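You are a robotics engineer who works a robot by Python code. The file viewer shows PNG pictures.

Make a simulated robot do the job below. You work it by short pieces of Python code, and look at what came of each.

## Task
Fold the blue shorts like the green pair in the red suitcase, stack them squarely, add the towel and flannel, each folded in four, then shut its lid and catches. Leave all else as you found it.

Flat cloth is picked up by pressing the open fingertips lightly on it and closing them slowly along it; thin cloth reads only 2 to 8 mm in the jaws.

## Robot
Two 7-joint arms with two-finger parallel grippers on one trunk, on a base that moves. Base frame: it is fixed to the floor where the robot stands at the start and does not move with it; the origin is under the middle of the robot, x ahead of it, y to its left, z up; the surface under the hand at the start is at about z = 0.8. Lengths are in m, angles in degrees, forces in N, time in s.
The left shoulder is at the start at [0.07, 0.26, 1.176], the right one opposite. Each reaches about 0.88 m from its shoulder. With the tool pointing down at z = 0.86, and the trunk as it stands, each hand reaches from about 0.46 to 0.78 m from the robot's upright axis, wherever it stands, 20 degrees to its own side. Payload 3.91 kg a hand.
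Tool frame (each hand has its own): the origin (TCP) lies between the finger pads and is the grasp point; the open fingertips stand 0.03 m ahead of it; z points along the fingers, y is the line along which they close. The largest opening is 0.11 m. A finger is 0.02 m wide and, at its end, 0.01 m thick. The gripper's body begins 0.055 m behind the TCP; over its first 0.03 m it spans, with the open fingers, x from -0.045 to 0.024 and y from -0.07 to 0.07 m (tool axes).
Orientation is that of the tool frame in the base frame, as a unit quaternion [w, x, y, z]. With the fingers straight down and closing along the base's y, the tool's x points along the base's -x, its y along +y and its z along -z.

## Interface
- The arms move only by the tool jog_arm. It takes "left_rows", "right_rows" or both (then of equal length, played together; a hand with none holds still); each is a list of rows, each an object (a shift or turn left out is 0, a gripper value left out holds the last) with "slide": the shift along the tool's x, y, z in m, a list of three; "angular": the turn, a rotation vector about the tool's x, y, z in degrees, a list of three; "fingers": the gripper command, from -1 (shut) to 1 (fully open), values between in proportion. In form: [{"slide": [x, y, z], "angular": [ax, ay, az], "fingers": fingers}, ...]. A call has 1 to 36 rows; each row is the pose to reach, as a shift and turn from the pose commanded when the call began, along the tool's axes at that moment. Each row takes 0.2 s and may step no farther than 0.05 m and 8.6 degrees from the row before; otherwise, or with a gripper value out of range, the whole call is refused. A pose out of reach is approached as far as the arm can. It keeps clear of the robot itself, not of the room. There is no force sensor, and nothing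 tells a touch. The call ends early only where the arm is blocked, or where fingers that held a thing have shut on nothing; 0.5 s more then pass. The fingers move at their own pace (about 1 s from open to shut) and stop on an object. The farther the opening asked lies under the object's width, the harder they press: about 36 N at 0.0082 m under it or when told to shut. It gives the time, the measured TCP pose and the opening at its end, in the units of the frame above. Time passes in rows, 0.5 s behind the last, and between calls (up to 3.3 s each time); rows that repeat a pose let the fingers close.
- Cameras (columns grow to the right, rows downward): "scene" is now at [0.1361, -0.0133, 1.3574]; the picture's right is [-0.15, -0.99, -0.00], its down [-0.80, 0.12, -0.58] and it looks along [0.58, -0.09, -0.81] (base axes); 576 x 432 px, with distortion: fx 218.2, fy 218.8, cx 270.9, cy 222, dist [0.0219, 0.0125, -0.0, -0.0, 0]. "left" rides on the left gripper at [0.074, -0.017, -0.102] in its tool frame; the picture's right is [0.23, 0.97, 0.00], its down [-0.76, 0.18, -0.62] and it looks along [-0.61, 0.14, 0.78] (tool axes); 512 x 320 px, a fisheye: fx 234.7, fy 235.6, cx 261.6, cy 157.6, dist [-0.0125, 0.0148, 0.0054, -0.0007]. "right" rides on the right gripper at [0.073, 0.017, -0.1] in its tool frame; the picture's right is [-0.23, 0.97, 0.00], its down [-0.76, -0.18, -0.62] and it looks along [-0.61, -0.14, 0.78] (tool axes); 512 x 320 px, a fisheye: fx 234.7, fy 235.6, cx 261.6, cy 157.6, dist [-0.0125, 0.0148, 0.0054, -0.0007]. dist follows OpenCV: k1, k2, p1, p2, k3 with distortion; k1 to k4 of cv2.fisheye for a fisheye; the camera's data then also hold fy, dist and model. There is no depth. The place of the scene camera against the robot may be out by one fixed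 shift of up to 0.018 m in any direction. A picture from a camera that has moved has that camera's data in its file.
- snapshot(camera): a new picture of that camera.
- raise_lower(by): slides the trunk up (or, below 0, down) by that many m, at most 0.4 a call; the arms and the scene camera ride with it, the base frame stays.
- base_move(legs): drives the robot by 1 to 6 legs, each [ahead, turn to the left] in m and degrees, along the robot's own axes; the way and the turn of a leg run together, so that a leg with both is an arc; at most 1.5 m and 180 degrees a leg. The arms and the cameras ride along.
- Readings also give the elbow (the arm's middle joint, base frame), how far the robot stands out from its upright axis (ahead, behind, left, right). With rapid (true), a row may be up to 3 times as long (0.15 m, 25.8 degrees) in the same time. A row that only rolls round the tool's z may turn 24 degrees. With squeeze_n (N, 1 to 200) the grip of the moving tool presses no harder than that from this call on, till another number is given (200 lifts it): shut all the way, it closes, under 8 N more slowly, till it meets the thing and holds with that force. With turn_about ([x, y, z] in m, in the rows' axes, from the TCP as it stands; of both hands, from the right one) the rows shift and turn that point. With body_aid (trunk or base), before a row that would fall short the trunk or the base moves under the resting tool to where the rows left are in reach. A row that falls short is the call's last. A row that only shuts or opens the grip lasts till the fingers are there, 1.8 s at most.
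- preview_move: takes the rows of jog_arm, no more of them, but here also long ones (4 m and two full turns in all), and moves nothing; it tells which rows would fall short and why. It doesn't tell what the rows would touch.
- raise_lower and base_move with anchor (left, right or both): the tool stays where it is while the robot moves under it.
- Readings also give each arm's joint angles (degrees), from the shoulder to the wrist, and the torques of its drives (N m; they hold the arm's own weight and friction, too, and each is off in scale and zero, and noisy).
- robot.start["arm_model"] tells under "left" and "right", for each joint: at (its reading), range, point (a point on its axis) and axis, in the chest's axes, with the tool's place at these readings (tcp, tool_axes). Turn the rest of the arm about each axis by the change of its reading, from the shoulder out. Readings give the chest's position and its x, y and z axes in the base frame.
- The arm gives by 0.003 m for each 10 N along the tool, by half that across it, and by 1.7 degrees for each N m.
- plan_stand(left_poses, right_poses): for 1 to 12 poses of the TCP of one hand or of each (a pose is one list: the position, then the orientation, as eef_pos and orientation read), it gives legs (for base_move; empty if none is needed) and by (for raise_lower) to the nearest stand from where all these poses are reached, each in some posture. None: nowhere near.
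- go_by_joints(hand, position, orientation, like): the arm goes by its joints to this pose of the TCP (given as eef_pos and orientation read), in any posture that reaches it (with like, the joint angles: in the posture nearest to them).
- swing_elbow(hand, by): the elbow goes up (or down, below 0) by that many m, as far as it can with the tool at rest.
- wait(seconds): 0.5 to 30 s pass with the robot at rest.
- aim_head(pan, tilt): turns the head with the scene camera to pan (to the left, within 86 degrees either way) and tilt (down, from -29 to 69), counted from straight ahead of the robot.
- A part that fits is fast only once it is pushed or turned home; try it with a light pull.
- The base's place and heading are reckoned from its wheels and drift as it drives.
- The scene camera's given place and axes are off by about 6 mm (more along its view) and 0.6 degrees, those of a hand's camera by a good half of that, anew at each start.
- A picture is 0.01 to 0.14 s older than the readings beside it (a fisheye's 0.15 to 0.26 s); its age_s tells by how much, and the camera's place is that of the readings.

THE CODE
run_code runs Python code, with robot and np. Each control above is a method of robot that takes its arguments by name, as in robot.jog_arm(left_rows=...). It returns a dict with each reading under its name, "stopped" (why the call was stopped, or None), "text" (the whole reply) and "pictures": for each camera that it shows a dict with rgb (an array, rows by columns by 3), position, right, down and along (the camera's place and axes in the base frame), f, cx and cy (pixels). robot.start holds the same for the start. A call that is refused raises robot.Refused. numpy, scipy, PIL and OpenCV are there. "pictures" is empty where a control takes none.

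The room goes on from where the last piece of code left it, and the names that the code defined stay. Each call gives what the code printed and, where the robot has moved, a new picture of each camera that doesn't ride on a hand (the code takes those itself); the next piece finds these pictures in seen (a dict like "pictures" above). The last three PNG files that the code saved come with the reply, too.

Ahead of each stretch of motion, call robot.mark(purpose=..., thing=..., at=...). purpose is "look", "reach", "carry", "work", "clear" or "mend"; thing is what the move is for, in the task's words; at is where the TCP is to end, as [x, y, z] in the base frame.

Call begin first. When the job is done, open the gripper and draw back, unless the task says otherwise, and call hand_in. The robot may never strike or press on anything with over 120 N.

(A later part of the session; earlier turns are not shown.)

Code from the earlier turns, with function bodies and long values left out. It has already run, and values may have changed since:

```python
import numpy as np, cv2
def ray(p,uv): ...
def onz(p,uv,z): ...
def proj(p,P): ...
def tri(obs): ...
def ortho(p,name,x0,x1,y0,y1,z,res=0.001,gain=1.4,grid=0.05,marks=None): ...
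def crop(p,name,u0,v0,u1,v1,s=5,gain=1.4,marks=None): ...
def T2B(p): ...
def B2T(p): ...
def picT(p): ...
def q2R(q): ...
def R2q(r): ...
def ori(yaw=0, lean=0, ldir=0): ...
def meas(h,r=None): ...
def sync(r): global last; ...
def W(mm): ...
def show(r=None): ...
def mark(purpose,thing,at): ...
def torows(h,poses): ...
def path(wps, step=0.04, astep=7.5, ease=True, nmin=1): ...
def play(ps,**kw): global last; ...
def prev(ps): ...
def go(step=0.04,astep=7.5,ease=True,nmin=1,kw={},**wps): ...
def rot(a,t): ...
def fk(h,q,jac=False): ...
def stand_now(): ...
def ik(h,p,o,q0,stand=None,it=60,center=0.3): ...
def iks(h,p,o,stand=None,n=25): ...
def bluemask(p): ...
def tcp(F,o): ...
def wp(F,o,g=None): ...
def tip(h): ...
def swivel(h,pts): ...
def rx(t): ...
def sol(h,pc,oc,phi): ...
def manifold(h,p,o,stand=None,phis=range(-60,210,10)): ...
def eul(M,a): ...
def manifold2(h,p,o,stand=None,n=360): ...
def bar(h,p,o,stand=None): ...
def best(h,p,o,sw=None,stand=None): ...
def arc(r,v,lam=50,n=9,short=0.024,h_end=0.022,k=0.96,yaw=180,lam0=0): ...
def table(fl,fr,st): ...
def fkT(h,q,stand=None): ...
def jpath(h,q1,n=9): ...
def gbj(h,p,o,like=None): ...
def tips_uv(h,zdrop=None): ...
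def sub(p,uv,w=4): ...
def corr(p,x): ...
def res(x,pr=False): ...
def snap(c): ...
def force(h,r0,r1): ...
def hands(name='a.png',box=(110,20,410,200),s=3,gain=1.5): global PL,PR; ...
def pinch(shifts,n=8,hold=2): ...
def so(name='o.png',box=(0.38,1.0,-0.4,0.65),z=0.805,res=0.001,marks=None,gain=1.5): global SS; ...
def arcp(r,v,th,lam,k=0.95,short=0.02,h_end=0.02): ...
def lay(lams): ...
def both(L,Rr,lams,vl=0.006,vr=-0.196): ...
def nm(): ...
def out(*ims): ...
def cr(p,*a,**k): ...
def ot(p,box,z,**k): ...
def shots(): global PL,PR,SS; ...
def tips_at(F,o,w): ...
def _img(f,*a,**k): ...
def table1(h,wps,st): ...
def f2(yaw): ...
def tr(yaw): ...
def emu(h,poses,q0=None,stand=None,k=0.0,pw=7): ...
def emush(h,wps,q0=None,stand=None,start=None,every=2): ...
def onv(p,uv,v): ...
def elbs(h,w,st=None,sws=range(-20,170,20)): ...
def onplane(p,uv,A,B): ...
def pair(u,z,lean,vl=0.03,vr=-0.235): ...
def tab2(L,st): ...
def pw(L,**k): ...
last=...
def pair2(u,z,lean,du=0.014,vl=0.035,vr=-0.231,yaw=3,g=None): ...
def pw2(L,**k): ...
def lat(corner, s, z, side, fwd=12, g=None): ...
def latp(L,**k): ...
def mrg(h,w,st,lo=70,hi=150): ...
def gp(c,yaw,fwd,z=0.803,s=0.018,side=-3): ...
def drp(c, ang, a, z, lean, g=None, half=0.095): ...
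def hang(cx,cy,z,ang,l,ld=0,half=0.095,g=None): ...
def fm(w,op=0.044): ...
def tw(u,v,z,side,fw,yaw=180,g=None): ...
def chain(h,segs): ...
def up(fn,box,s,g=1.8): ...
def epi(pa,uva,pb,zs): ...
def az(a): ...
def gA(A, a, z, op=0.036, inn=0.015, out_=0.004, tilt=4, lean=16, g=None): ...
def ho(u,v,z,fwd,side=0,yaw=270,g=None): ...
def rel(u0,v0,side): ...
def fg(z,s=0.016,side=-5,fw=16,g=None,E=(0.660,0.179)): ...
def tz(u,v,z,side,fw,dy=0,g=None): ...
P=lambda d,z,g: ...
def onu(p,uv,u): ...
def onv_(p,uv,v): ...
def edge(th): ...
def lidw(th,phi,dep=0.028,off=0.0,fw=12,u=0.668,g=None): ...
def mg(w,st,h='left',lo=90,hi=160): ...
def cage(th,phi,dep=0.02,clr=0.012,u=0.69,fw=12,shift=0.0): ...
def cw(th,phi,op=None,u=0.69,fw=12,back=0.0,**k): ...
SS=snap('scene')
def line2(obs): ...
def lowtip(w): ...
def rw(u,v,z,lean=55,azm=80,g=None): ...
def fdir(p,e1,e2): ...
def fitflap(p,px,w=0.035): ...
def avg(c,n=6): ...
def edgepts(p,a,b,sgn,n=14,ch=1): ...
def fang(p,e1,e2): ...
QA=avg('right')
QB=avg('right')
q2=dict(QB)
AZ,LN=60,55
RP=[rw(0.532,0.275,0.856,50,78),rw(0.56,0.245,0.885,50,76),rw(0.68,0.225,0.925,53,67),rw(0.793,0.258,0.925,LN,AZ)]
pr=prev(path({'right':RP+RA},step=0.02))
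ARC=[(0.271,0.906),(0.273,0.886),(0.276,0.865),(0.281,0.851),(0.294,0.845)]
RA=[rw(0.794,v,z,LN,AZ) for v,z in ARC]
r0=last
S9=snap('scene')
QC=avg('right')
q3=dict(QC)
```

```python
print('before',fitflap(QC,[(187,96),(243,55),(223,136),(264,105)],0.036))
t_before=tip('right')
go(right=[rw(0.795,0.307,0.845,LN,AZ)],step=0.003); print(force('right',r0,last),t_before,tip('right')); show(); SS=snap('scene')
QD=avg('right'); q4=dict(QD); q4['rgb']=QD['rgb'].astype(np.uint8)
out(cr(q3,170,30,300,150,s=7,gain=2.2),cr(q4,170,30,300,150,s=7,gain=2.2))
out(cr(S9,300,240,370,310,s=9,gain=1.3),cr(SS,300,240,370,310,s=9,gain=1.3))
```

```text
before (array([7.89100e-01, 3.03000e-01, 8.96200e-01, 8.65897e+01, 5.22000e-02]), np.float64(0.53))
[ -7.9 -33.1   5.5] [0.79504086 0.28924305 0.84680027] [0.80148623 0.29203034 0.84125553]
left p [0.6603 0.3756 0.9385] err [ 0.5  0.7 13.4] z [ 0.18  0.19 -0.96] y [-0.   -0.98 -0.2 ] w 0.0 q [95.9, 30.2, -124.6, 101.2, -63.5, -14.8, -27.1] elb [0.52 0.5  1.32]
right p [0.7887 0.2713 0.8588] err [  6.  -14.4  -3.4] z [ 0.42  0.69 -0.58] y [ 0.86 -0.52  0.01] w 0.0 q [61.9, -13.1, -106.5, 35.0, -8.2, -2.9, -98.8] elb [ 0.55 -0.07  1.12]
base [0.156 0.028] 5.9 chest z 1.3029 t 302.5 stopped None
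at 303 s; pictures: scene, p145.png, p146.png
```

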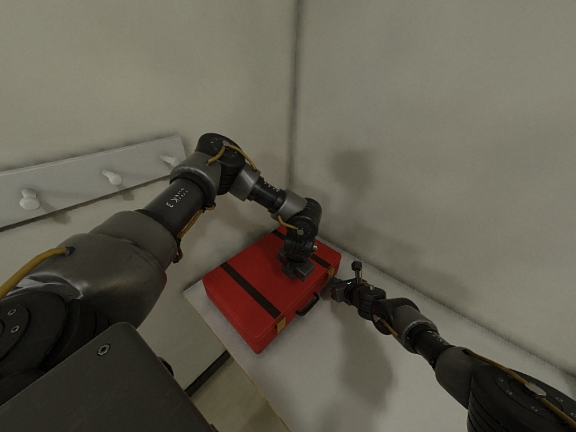

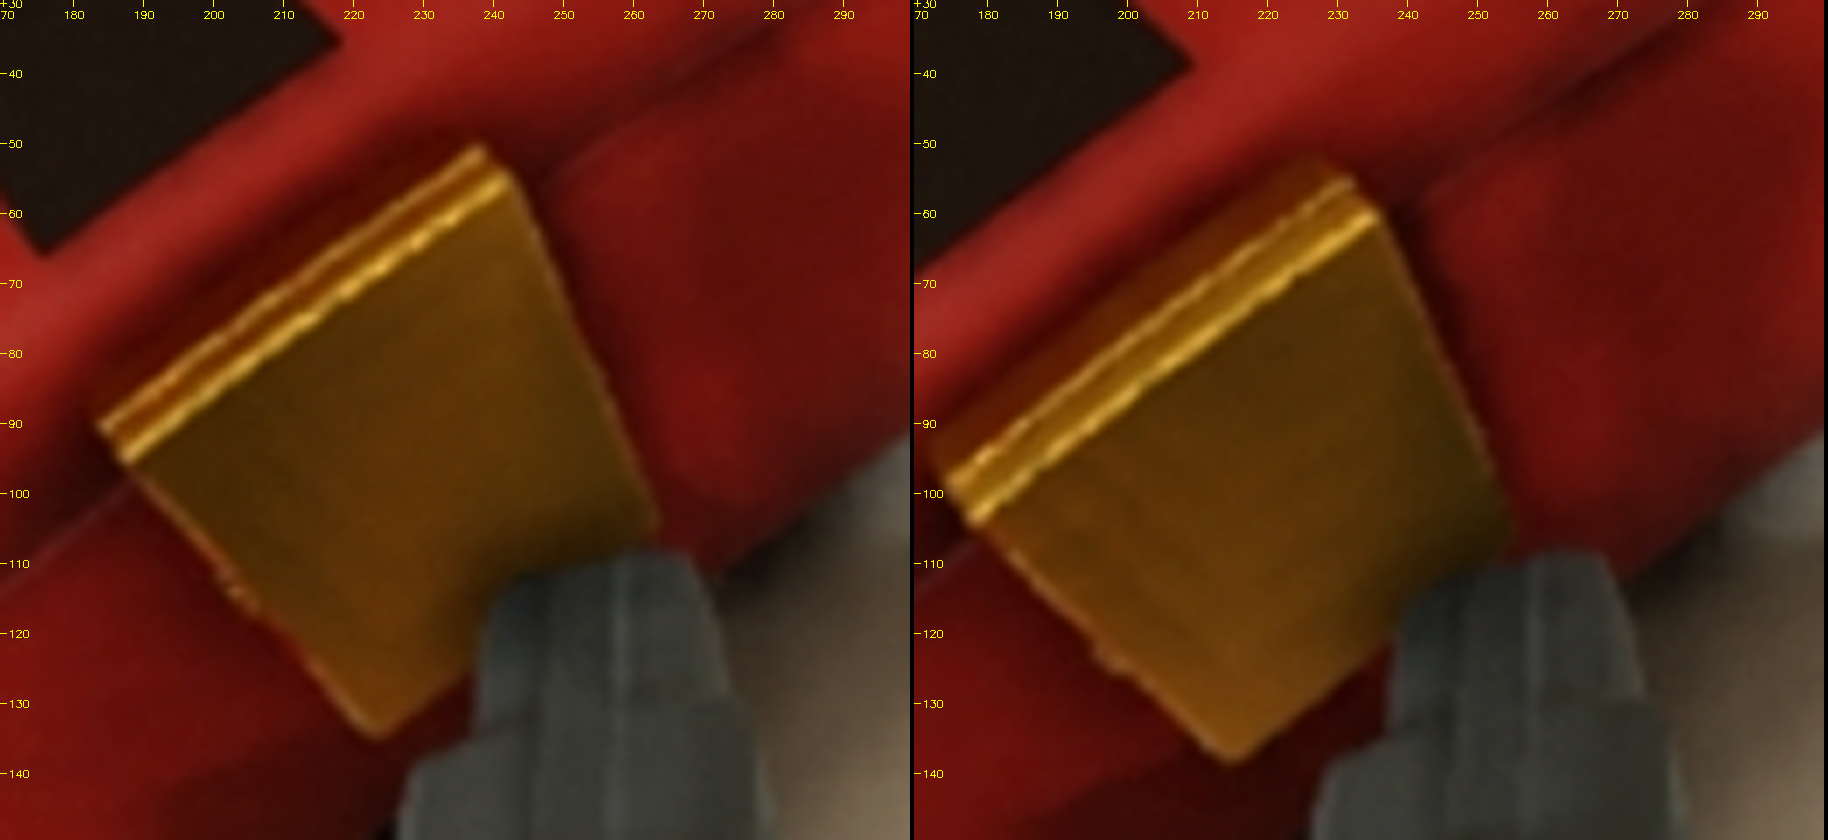

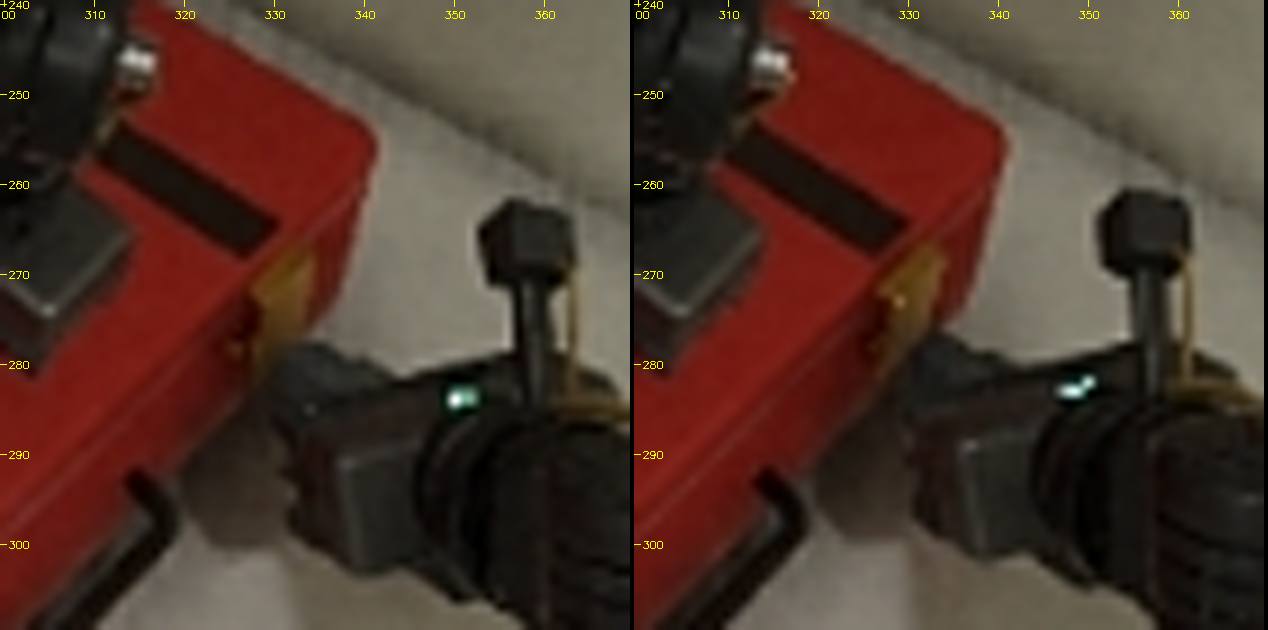

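```python
print('after',fitflap(QD,[(177.5,105),(236,60.5),(215,139),(255.7,105.5)],0.036))
print(fang(QC,[(187,96),(221,135)],[(243,55),(264,104)]),fang(QD,[(177.5,105),(213,138)],[(236,60.5),(255.5,105)]))
```

```text
after (array([7.90000e-01, 3.02700e-01, 8.94700e-01, 9.00241e+01, 5.11000e-02]), np.float64(0.95))
(array([ 0.012, -0.047, -0.999]), np.float64(87.3)) (array([ 0.001, -0.022, -1.   ]), np.float64(88.7))
at 303 s; pictures: none, as the robot has not moved
```

```python
wr=rw(0.785,0.268,0.85,LN,AZ,g=W(40))
mark('clear','catches',wr[0])
go(right=[rw(0.793,0.285,0.845,LN,AZ,g=-1),rw(0.785,0.262,0.852,LN,AZ,g=-1)],left=[tz(0.665,0.38,0.915,10,10,0,-1),tz(0.665,0.375,0.935,10,10,0,-1)],step=0.015); show(); SS=avg('scene'); SS['rgb']=SS['rgb'].astype(np.uint8)
QE=avg('right'); q5=dict(QE); q5['rgb']=QE['rgb'].astype(np.uint8)
out(cr(q5,170,10,300,130,s=8,gain=2.2),cr(SS,245,240,360,365,s=8,gain=1.3))
out(cr(q5,0,0,512,320,s=2.5,gain=1.7))
```

```text
left p [0.6603 0.3702 0.964 ] err [ 0.5  0.3 -0.1] z [ 0.17  0.17 -0.97] y [-0.   -0.98 -0.18] w 0.0 q [98.9, 30.8, -122.8, 104.3, -65.8, -12.5, -25.1] elb [0.52 0.5  1.34]
right p [0.7732 0.2405 0.8681] err [ 0.5 -0.2 -1.1] z [ 0.41  0.71 -0.57] y [ 0.87 -0.5  -0.  ] w 0.0 q [63.8, -2.6, -106.1, 54.9, -6.8, -10.9, -98.6] elb [ 0.58 -0.14  1.13]
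base [0.156 0.028] 6.0 chest z 1.3028 t 304.9 stopped None
at 305 s; pictures: scene, p147.png, p148.png
```

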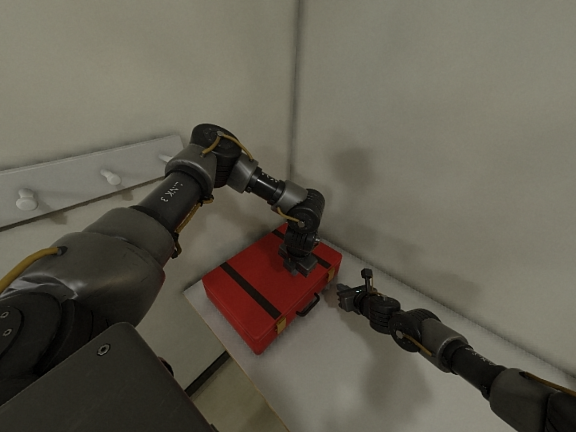

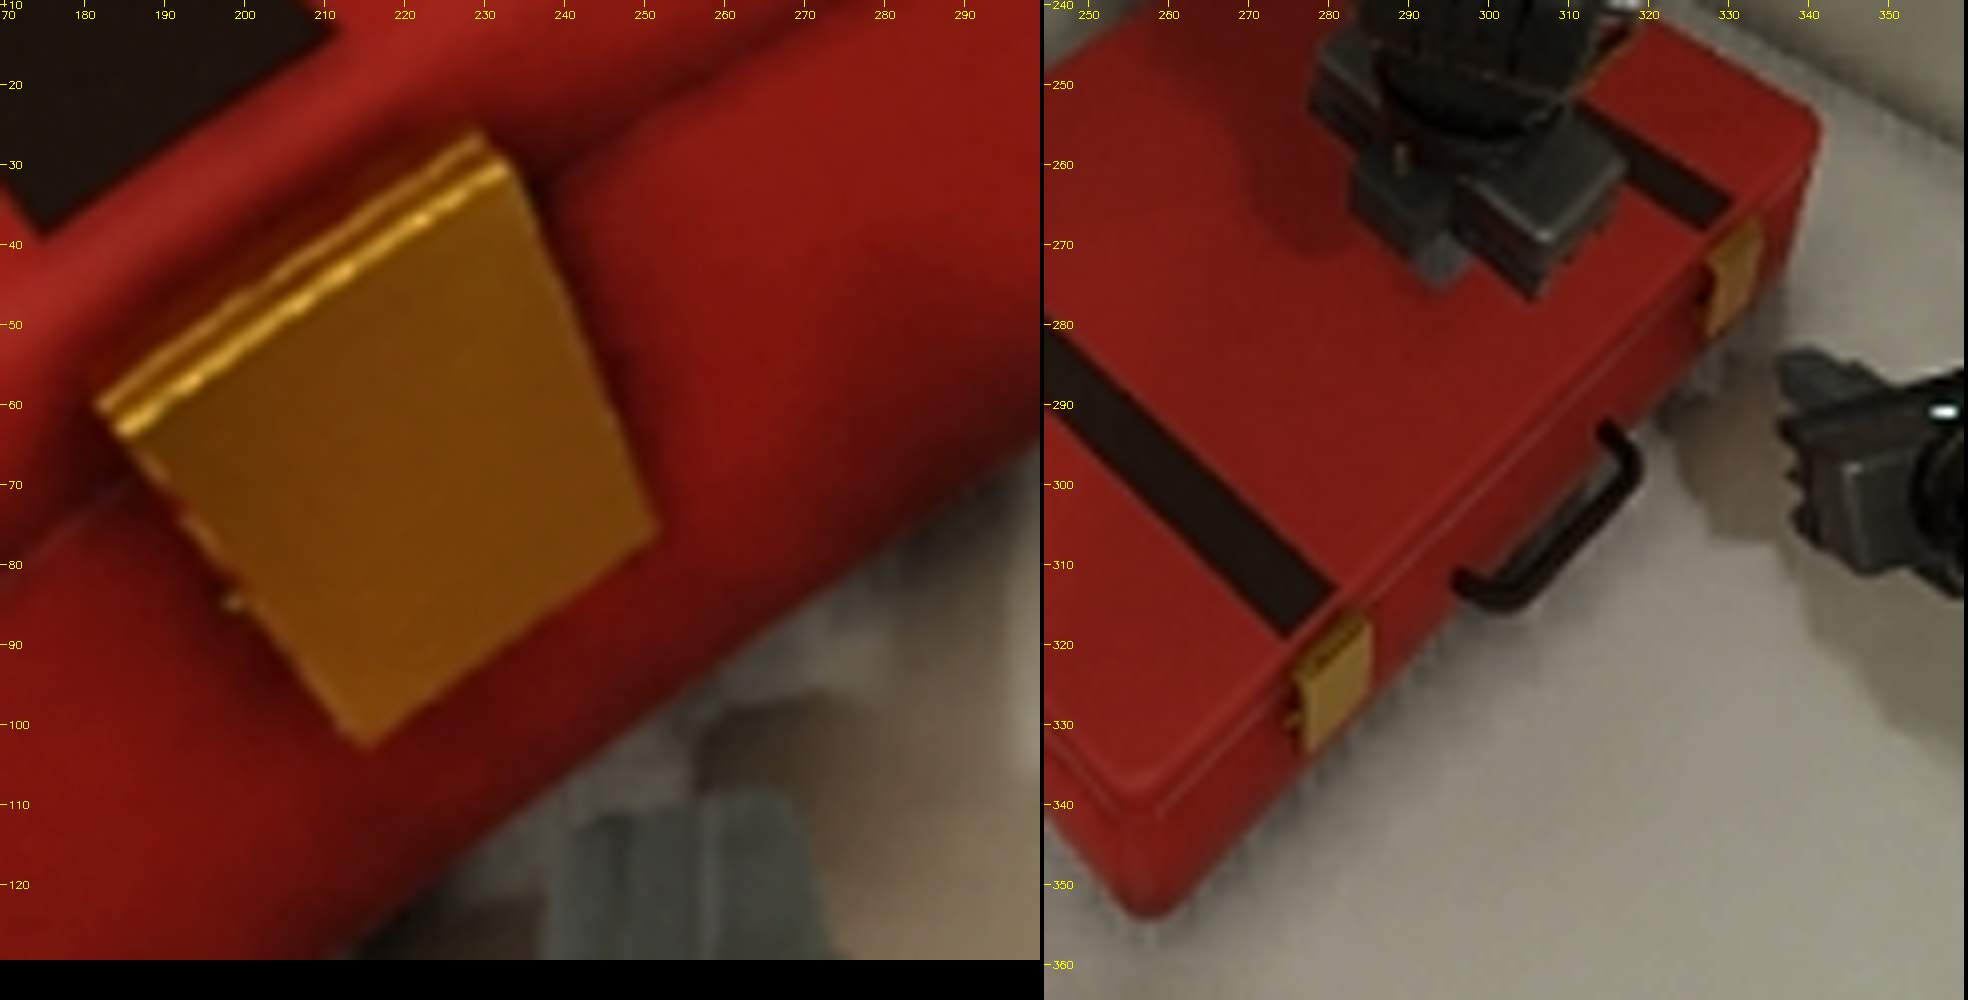

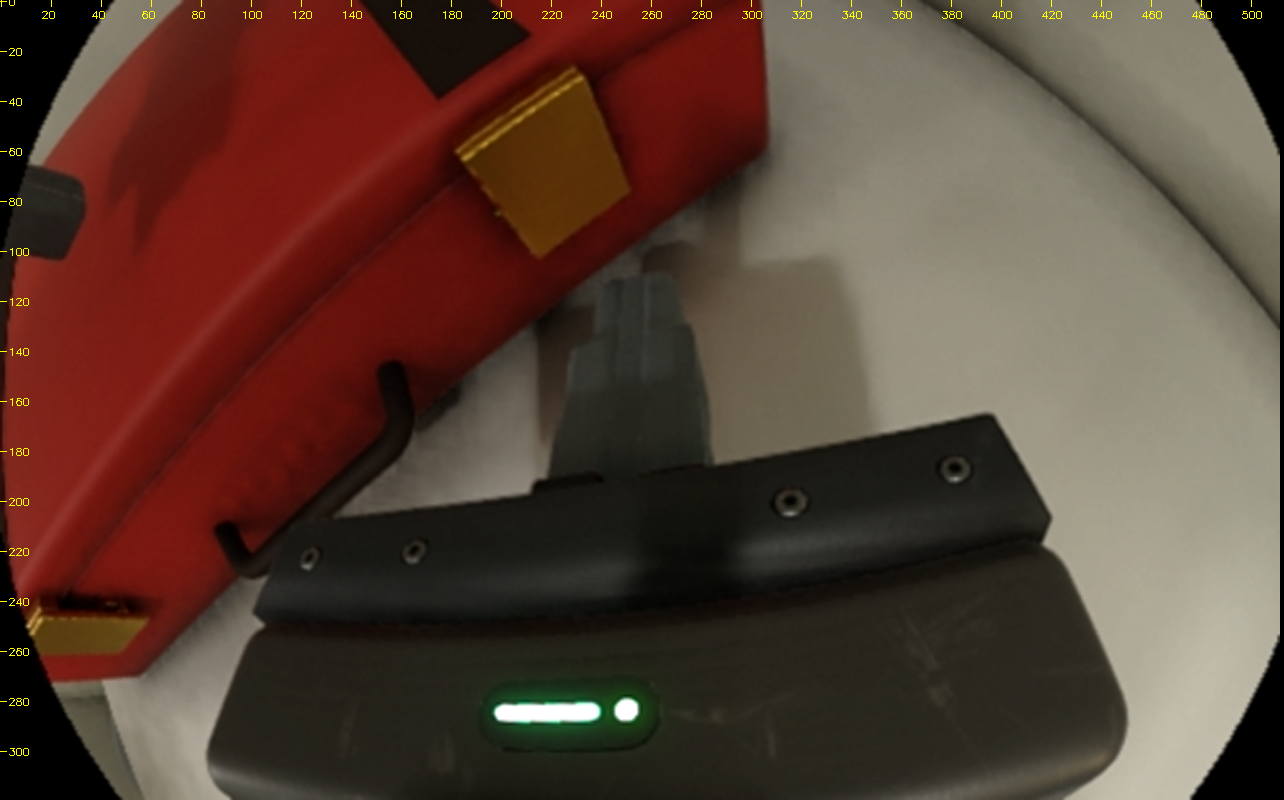

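```python
print('far',fitflap(QE,[(184.7,64),(233.5,30.5),(215,103.5),(252,76)],0.036),fang(QE,[(184.7,64),(213,102)],[(233.5,30.5),(252,75.5)]))
def box(u,v,z,al,L=0.052,w=0.036):
    d=np.array([0,-np.cos(np.radians(al)),-np.sin(np.radians(al))]); return [tuple(np.array([u+s*w/2,v,z])+t*L*d) for s in(-1,1) for t in (0,1)]
out(cr(q5,0,225,80,280,s=14,gain=2.2),cr(SS,268,310,295,340,s=24,gain=1.4))
out(cr(q5,175,20,260,110,s=11,gain=2.2,marks=box(0.790,0.303,0.895,90)))
```

```text
far (array([7.89400e-01, 3.02300e-01, 8.94900e-01, 8.89013e+01, 5.04000e-02]), np.float64(0.63)) (array([-0.002, -0.008, -1.   ]), np.float64(89.6))
at 305 s; pictures: p149.png, p150.png
```

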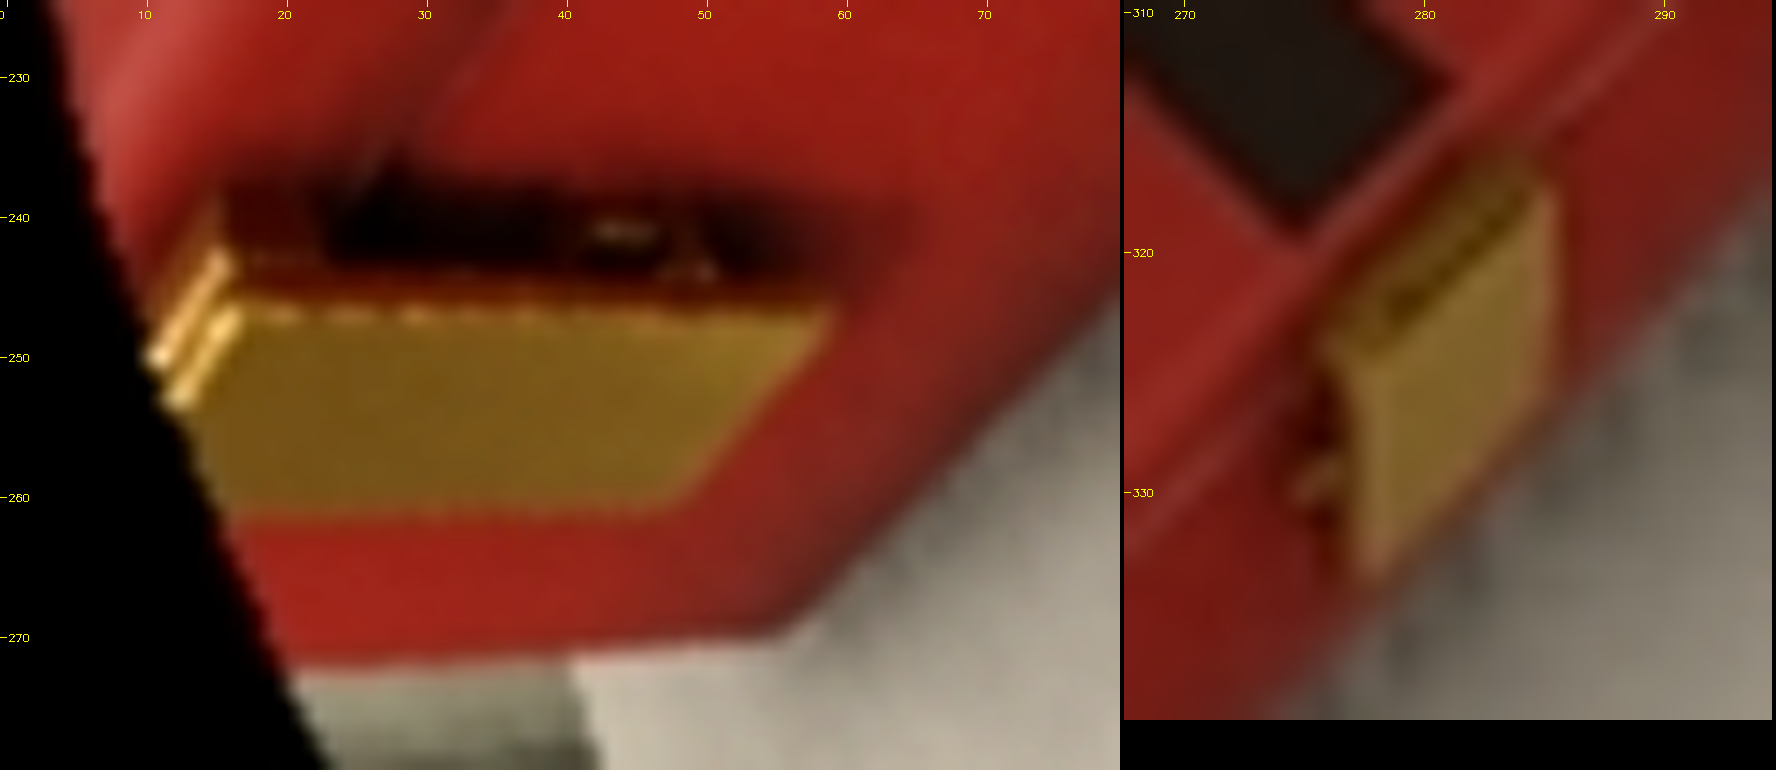

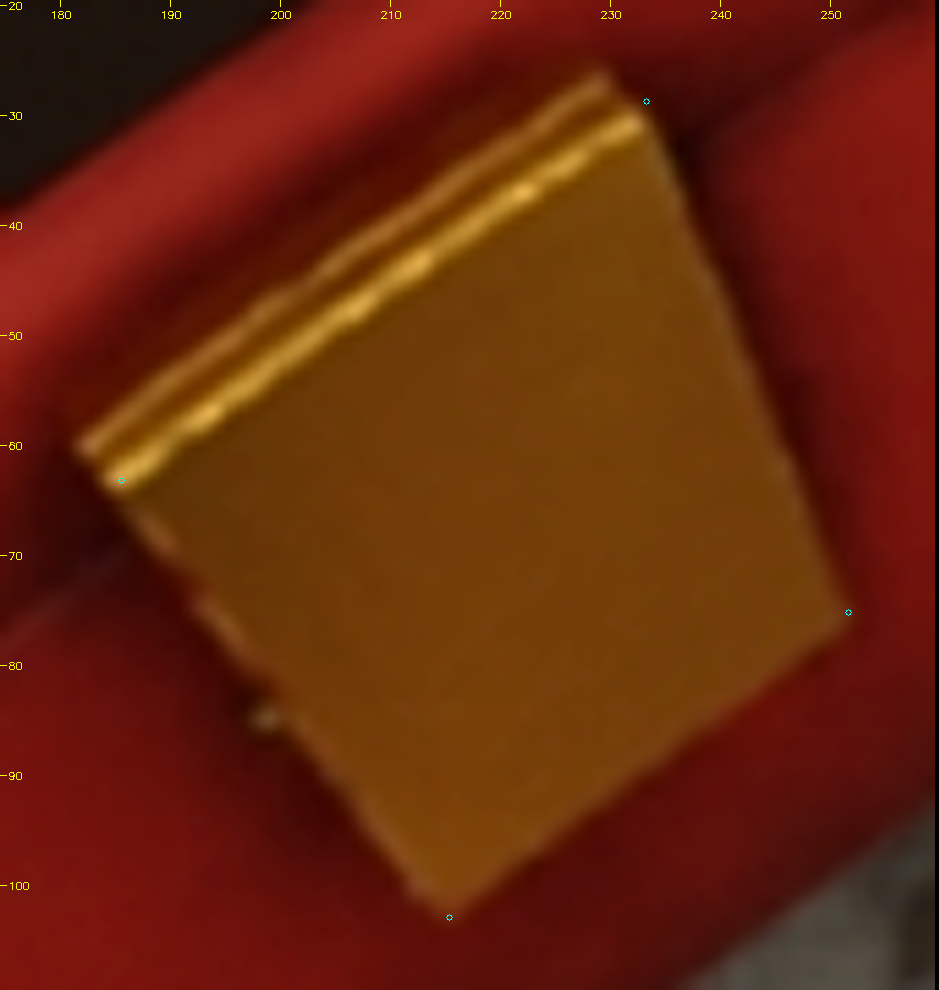

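```python
def ang(p,a,b,u):
    P=onu(p,[a,b],u); d=P[1]-P[0]; return P.round(4).tolist(),np.degrees(np.arctan2(-d[2],-d[1])).round(1)
print('near flap far edge',ang(QE,(17,246.9),(59,247.0),0.547))
print('near flap near edge',ang(QE,(17,261.7),(47,261.1),0.511))
print('case corner',ang(QE,(22,272.3),(52,270.6),0.45))
print('scene',ang(SS,(277.3,324.8),(277.6,333.8),0.511),ang(SS,(285.6,317.5),(285.3,326),0.547))
```

```text
near flap far edge ([[0.547, 0.3075, 0.895], [0.547, 0.3082, 0.844]], np.float64(90.8))
near flap near edge ([[0.511, 0.3086, 0.8834], [0.511, 0.3084, 0.8443]], np.float64(89.6))
case corner ([[0.45, 0.321, 0.8542], [0.45, 0.3205, 0.806]], np.float64(89.5))
scene ([[0.511, 0.3059, 0.9171], [0.511, 0.304, 0.8685]], np.float64(87.8)) ([[0.547, 0.3067, 0.9064], [0.547, 0.3059, 0.8591]], np.float64(88.9))
at 305 s; pictures: none, as the robot has not moved
```

```python
LP=[tz(0.655,0.35,0.99,8,10,5,W(50)),tz(0.62,0.27,1.03,3,10,15,W(90)),tz(0.59,0.21,1.05,0,10,20,1.0)]
RP=[rw(0.745,0.19,0.885,48,60,W(50)),rw(0.67,0.04,0.96,30,60,W(90)),rw(0.61,-0.08,1.02,15,60,1.0)]
ps=path({'left':LP,'right':RP},step=0.035); pr=prev(ps); emush('left',LP,every=4); emush('right',RP,every=4)
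if 'every row' in pr['text']:
    mark('clear','suitcase',LP[-1][0]); play(ps); show(); shots()
    out(cr(SS,150,170,420,400,s=4,gain=1.3),cr(PR,0,0,512,320,s=1.6,gain=1.3))
```

```text
13 rows: every row is in reach
[0.66 0.36 0.99] [ 101.   31. -121.  106.  -68.  -11.  -21.] elb [0.51 0.5  1.35] w5 [0.63 0.32 1.25] err 0.000
[0.61 0.25 1.06] [ 109.   22. -113.  121.  -73.   -1.   16.] elb [0.53 0.45 1.41] w5 [0.57 0.23 1.33] err 0.000
[0.59 0.21 1.08] [ 111.   16. -110.  125.  -72.    0.   31.] elb [0.54 0.41 1.43] w5 [0.54 0.19 1.34] err 0.000
[0.76 0.22 0.88] [  65.    1. -106.   63.   -9.  -15.  -97.] elb [ 0.59 -0.16  1.14] w5 [0.67 0.03 1.03] err 0.000
[0.7  0.11 0.94] [  77.   18. -103.   98.  -34.  -27.  -80.] elb [ 0.62 -0.27  1.21] w5 [ 0.65 -0.05  1.14] err 0.000
[ 0.64 -0.01  1.01] [  91.   28. -103.  120.  -58.  -20.  -58.] elb [ 0.61 -0.34  1.3 ] w5 [ 0.61 -0.11  1.25] err 0.000
[ 0.61 -0.09  1.05] [ 100.   34. -104.  131.  -67.   -9.  -49.] elb [ 0.6  -0.37  1.35] w5 [ 0.58 -0.14  1.31] err 0.000
left p [0.5857 0.2089 1.0791] err [ 0.6  0.6 -0.4] z [ 0.16  0.06 -0.99] y [ 0.34 -0.94  0.  ] w 0.1079 q [112.1, 16.0, -111.9, 125.1, -70.4, 0.2, 30.2] elb [0.54 0.41 1.43]
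right p [ 0.6062 -0.086   1.0484] err [ 0.1  0.7 -0.6] z [ 0.13  0.23 -0.97] y [ 0.87 -0.5  -0.  ] w 0.1079 q [100.8, 33.9, -105.2, 130.4, -65.8, -8.9, -49.5] elb [ 0.6  -0.37  1.36]
base [0.156 0.028] 6.0 chest z 1.3044 t 307.9 stopped None
at 308 s; pictures: scene, p151.png
```

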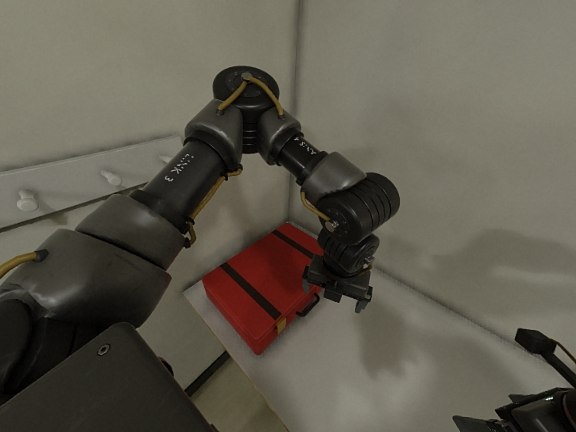

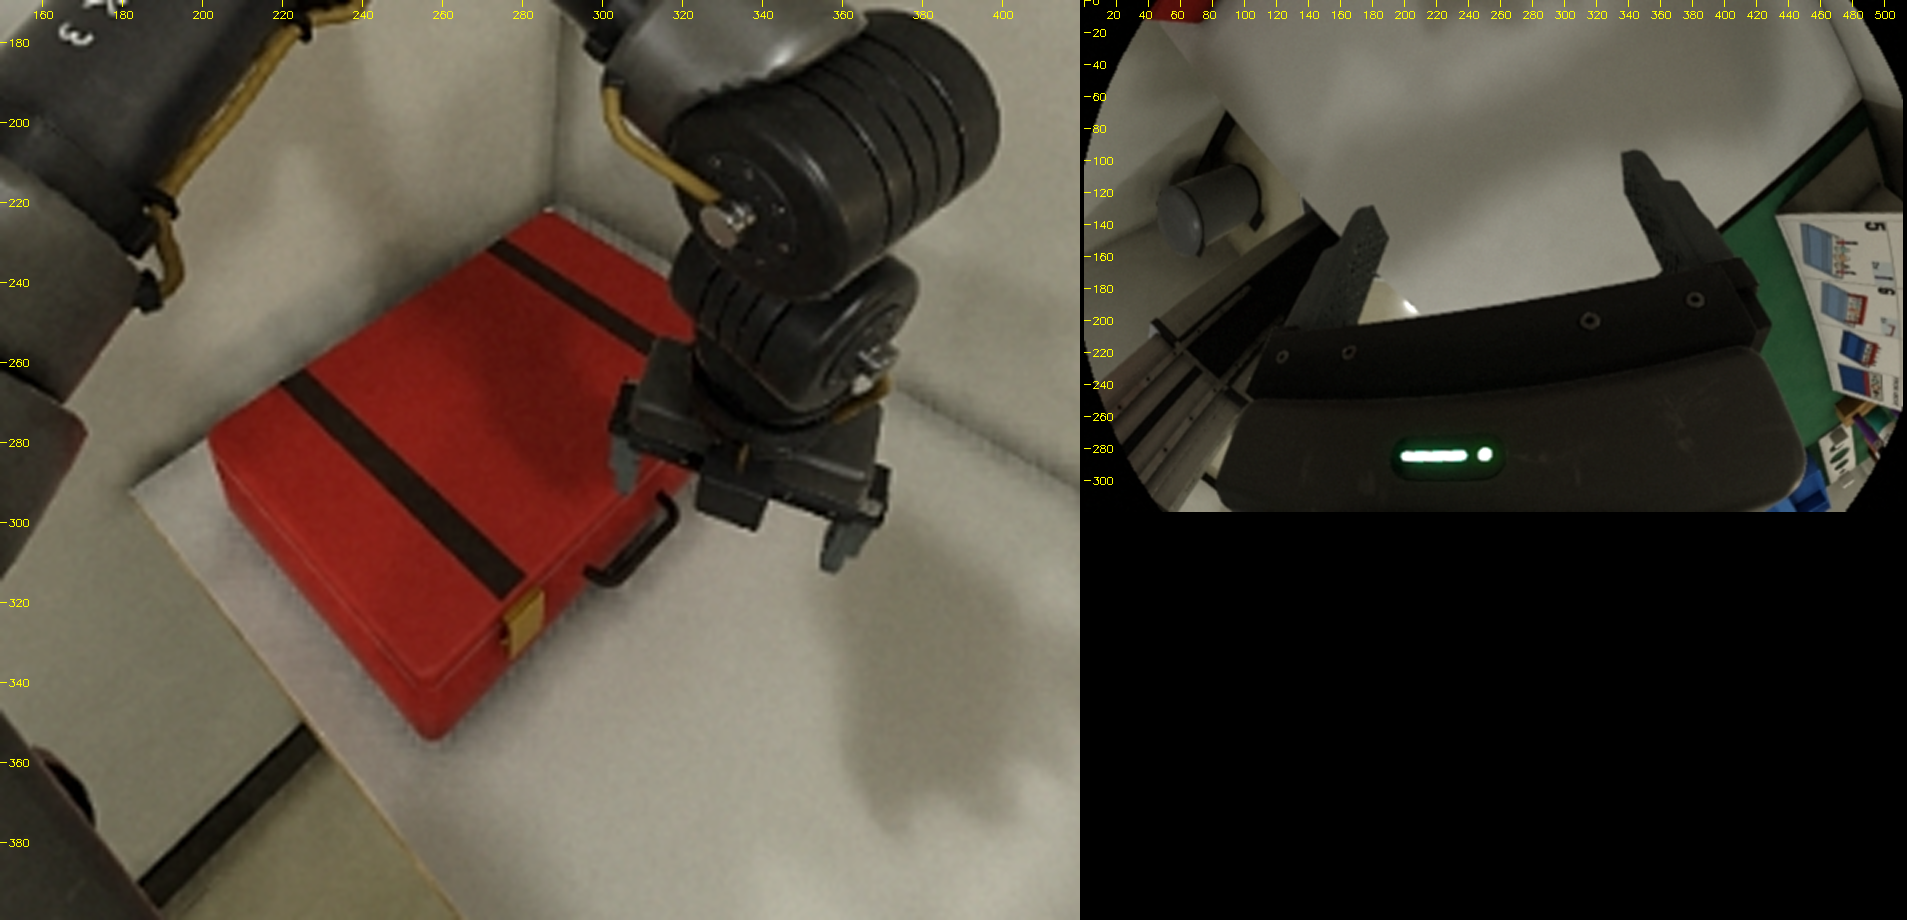

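```python
out(cr(PL,0,0,512,320,s=2.2,gain=1.5))
```

```text
at 308 s; pictures: p152.png
```

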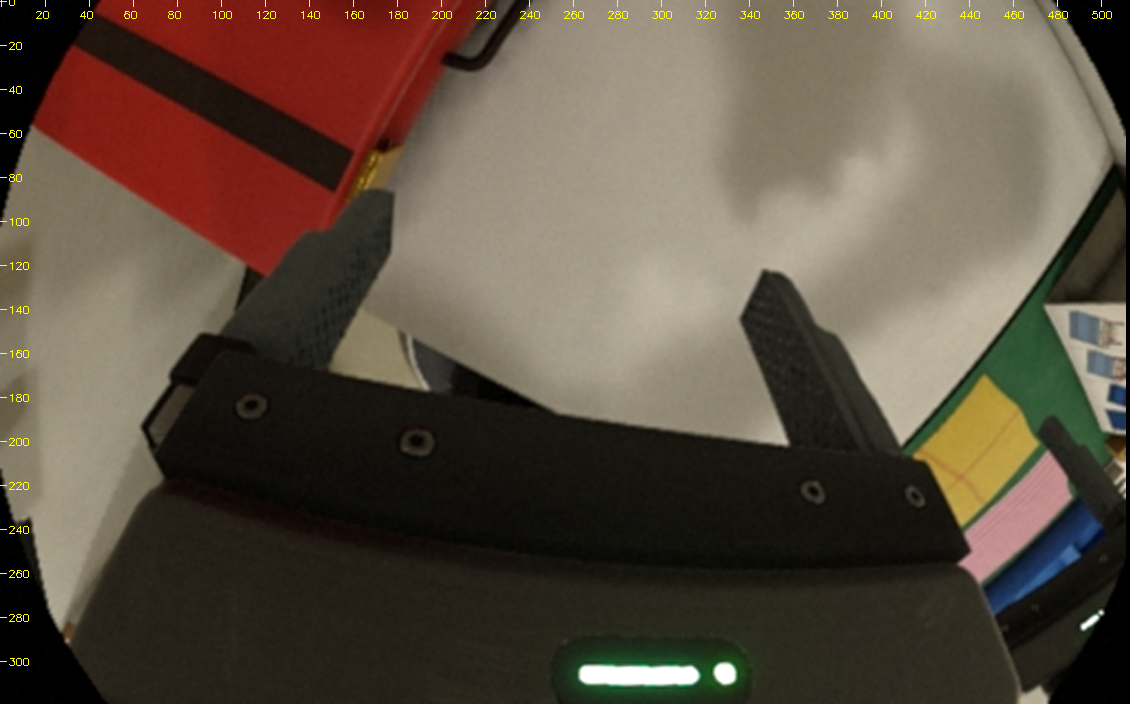

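Request:
hand_in()

```text
Handed in.
```

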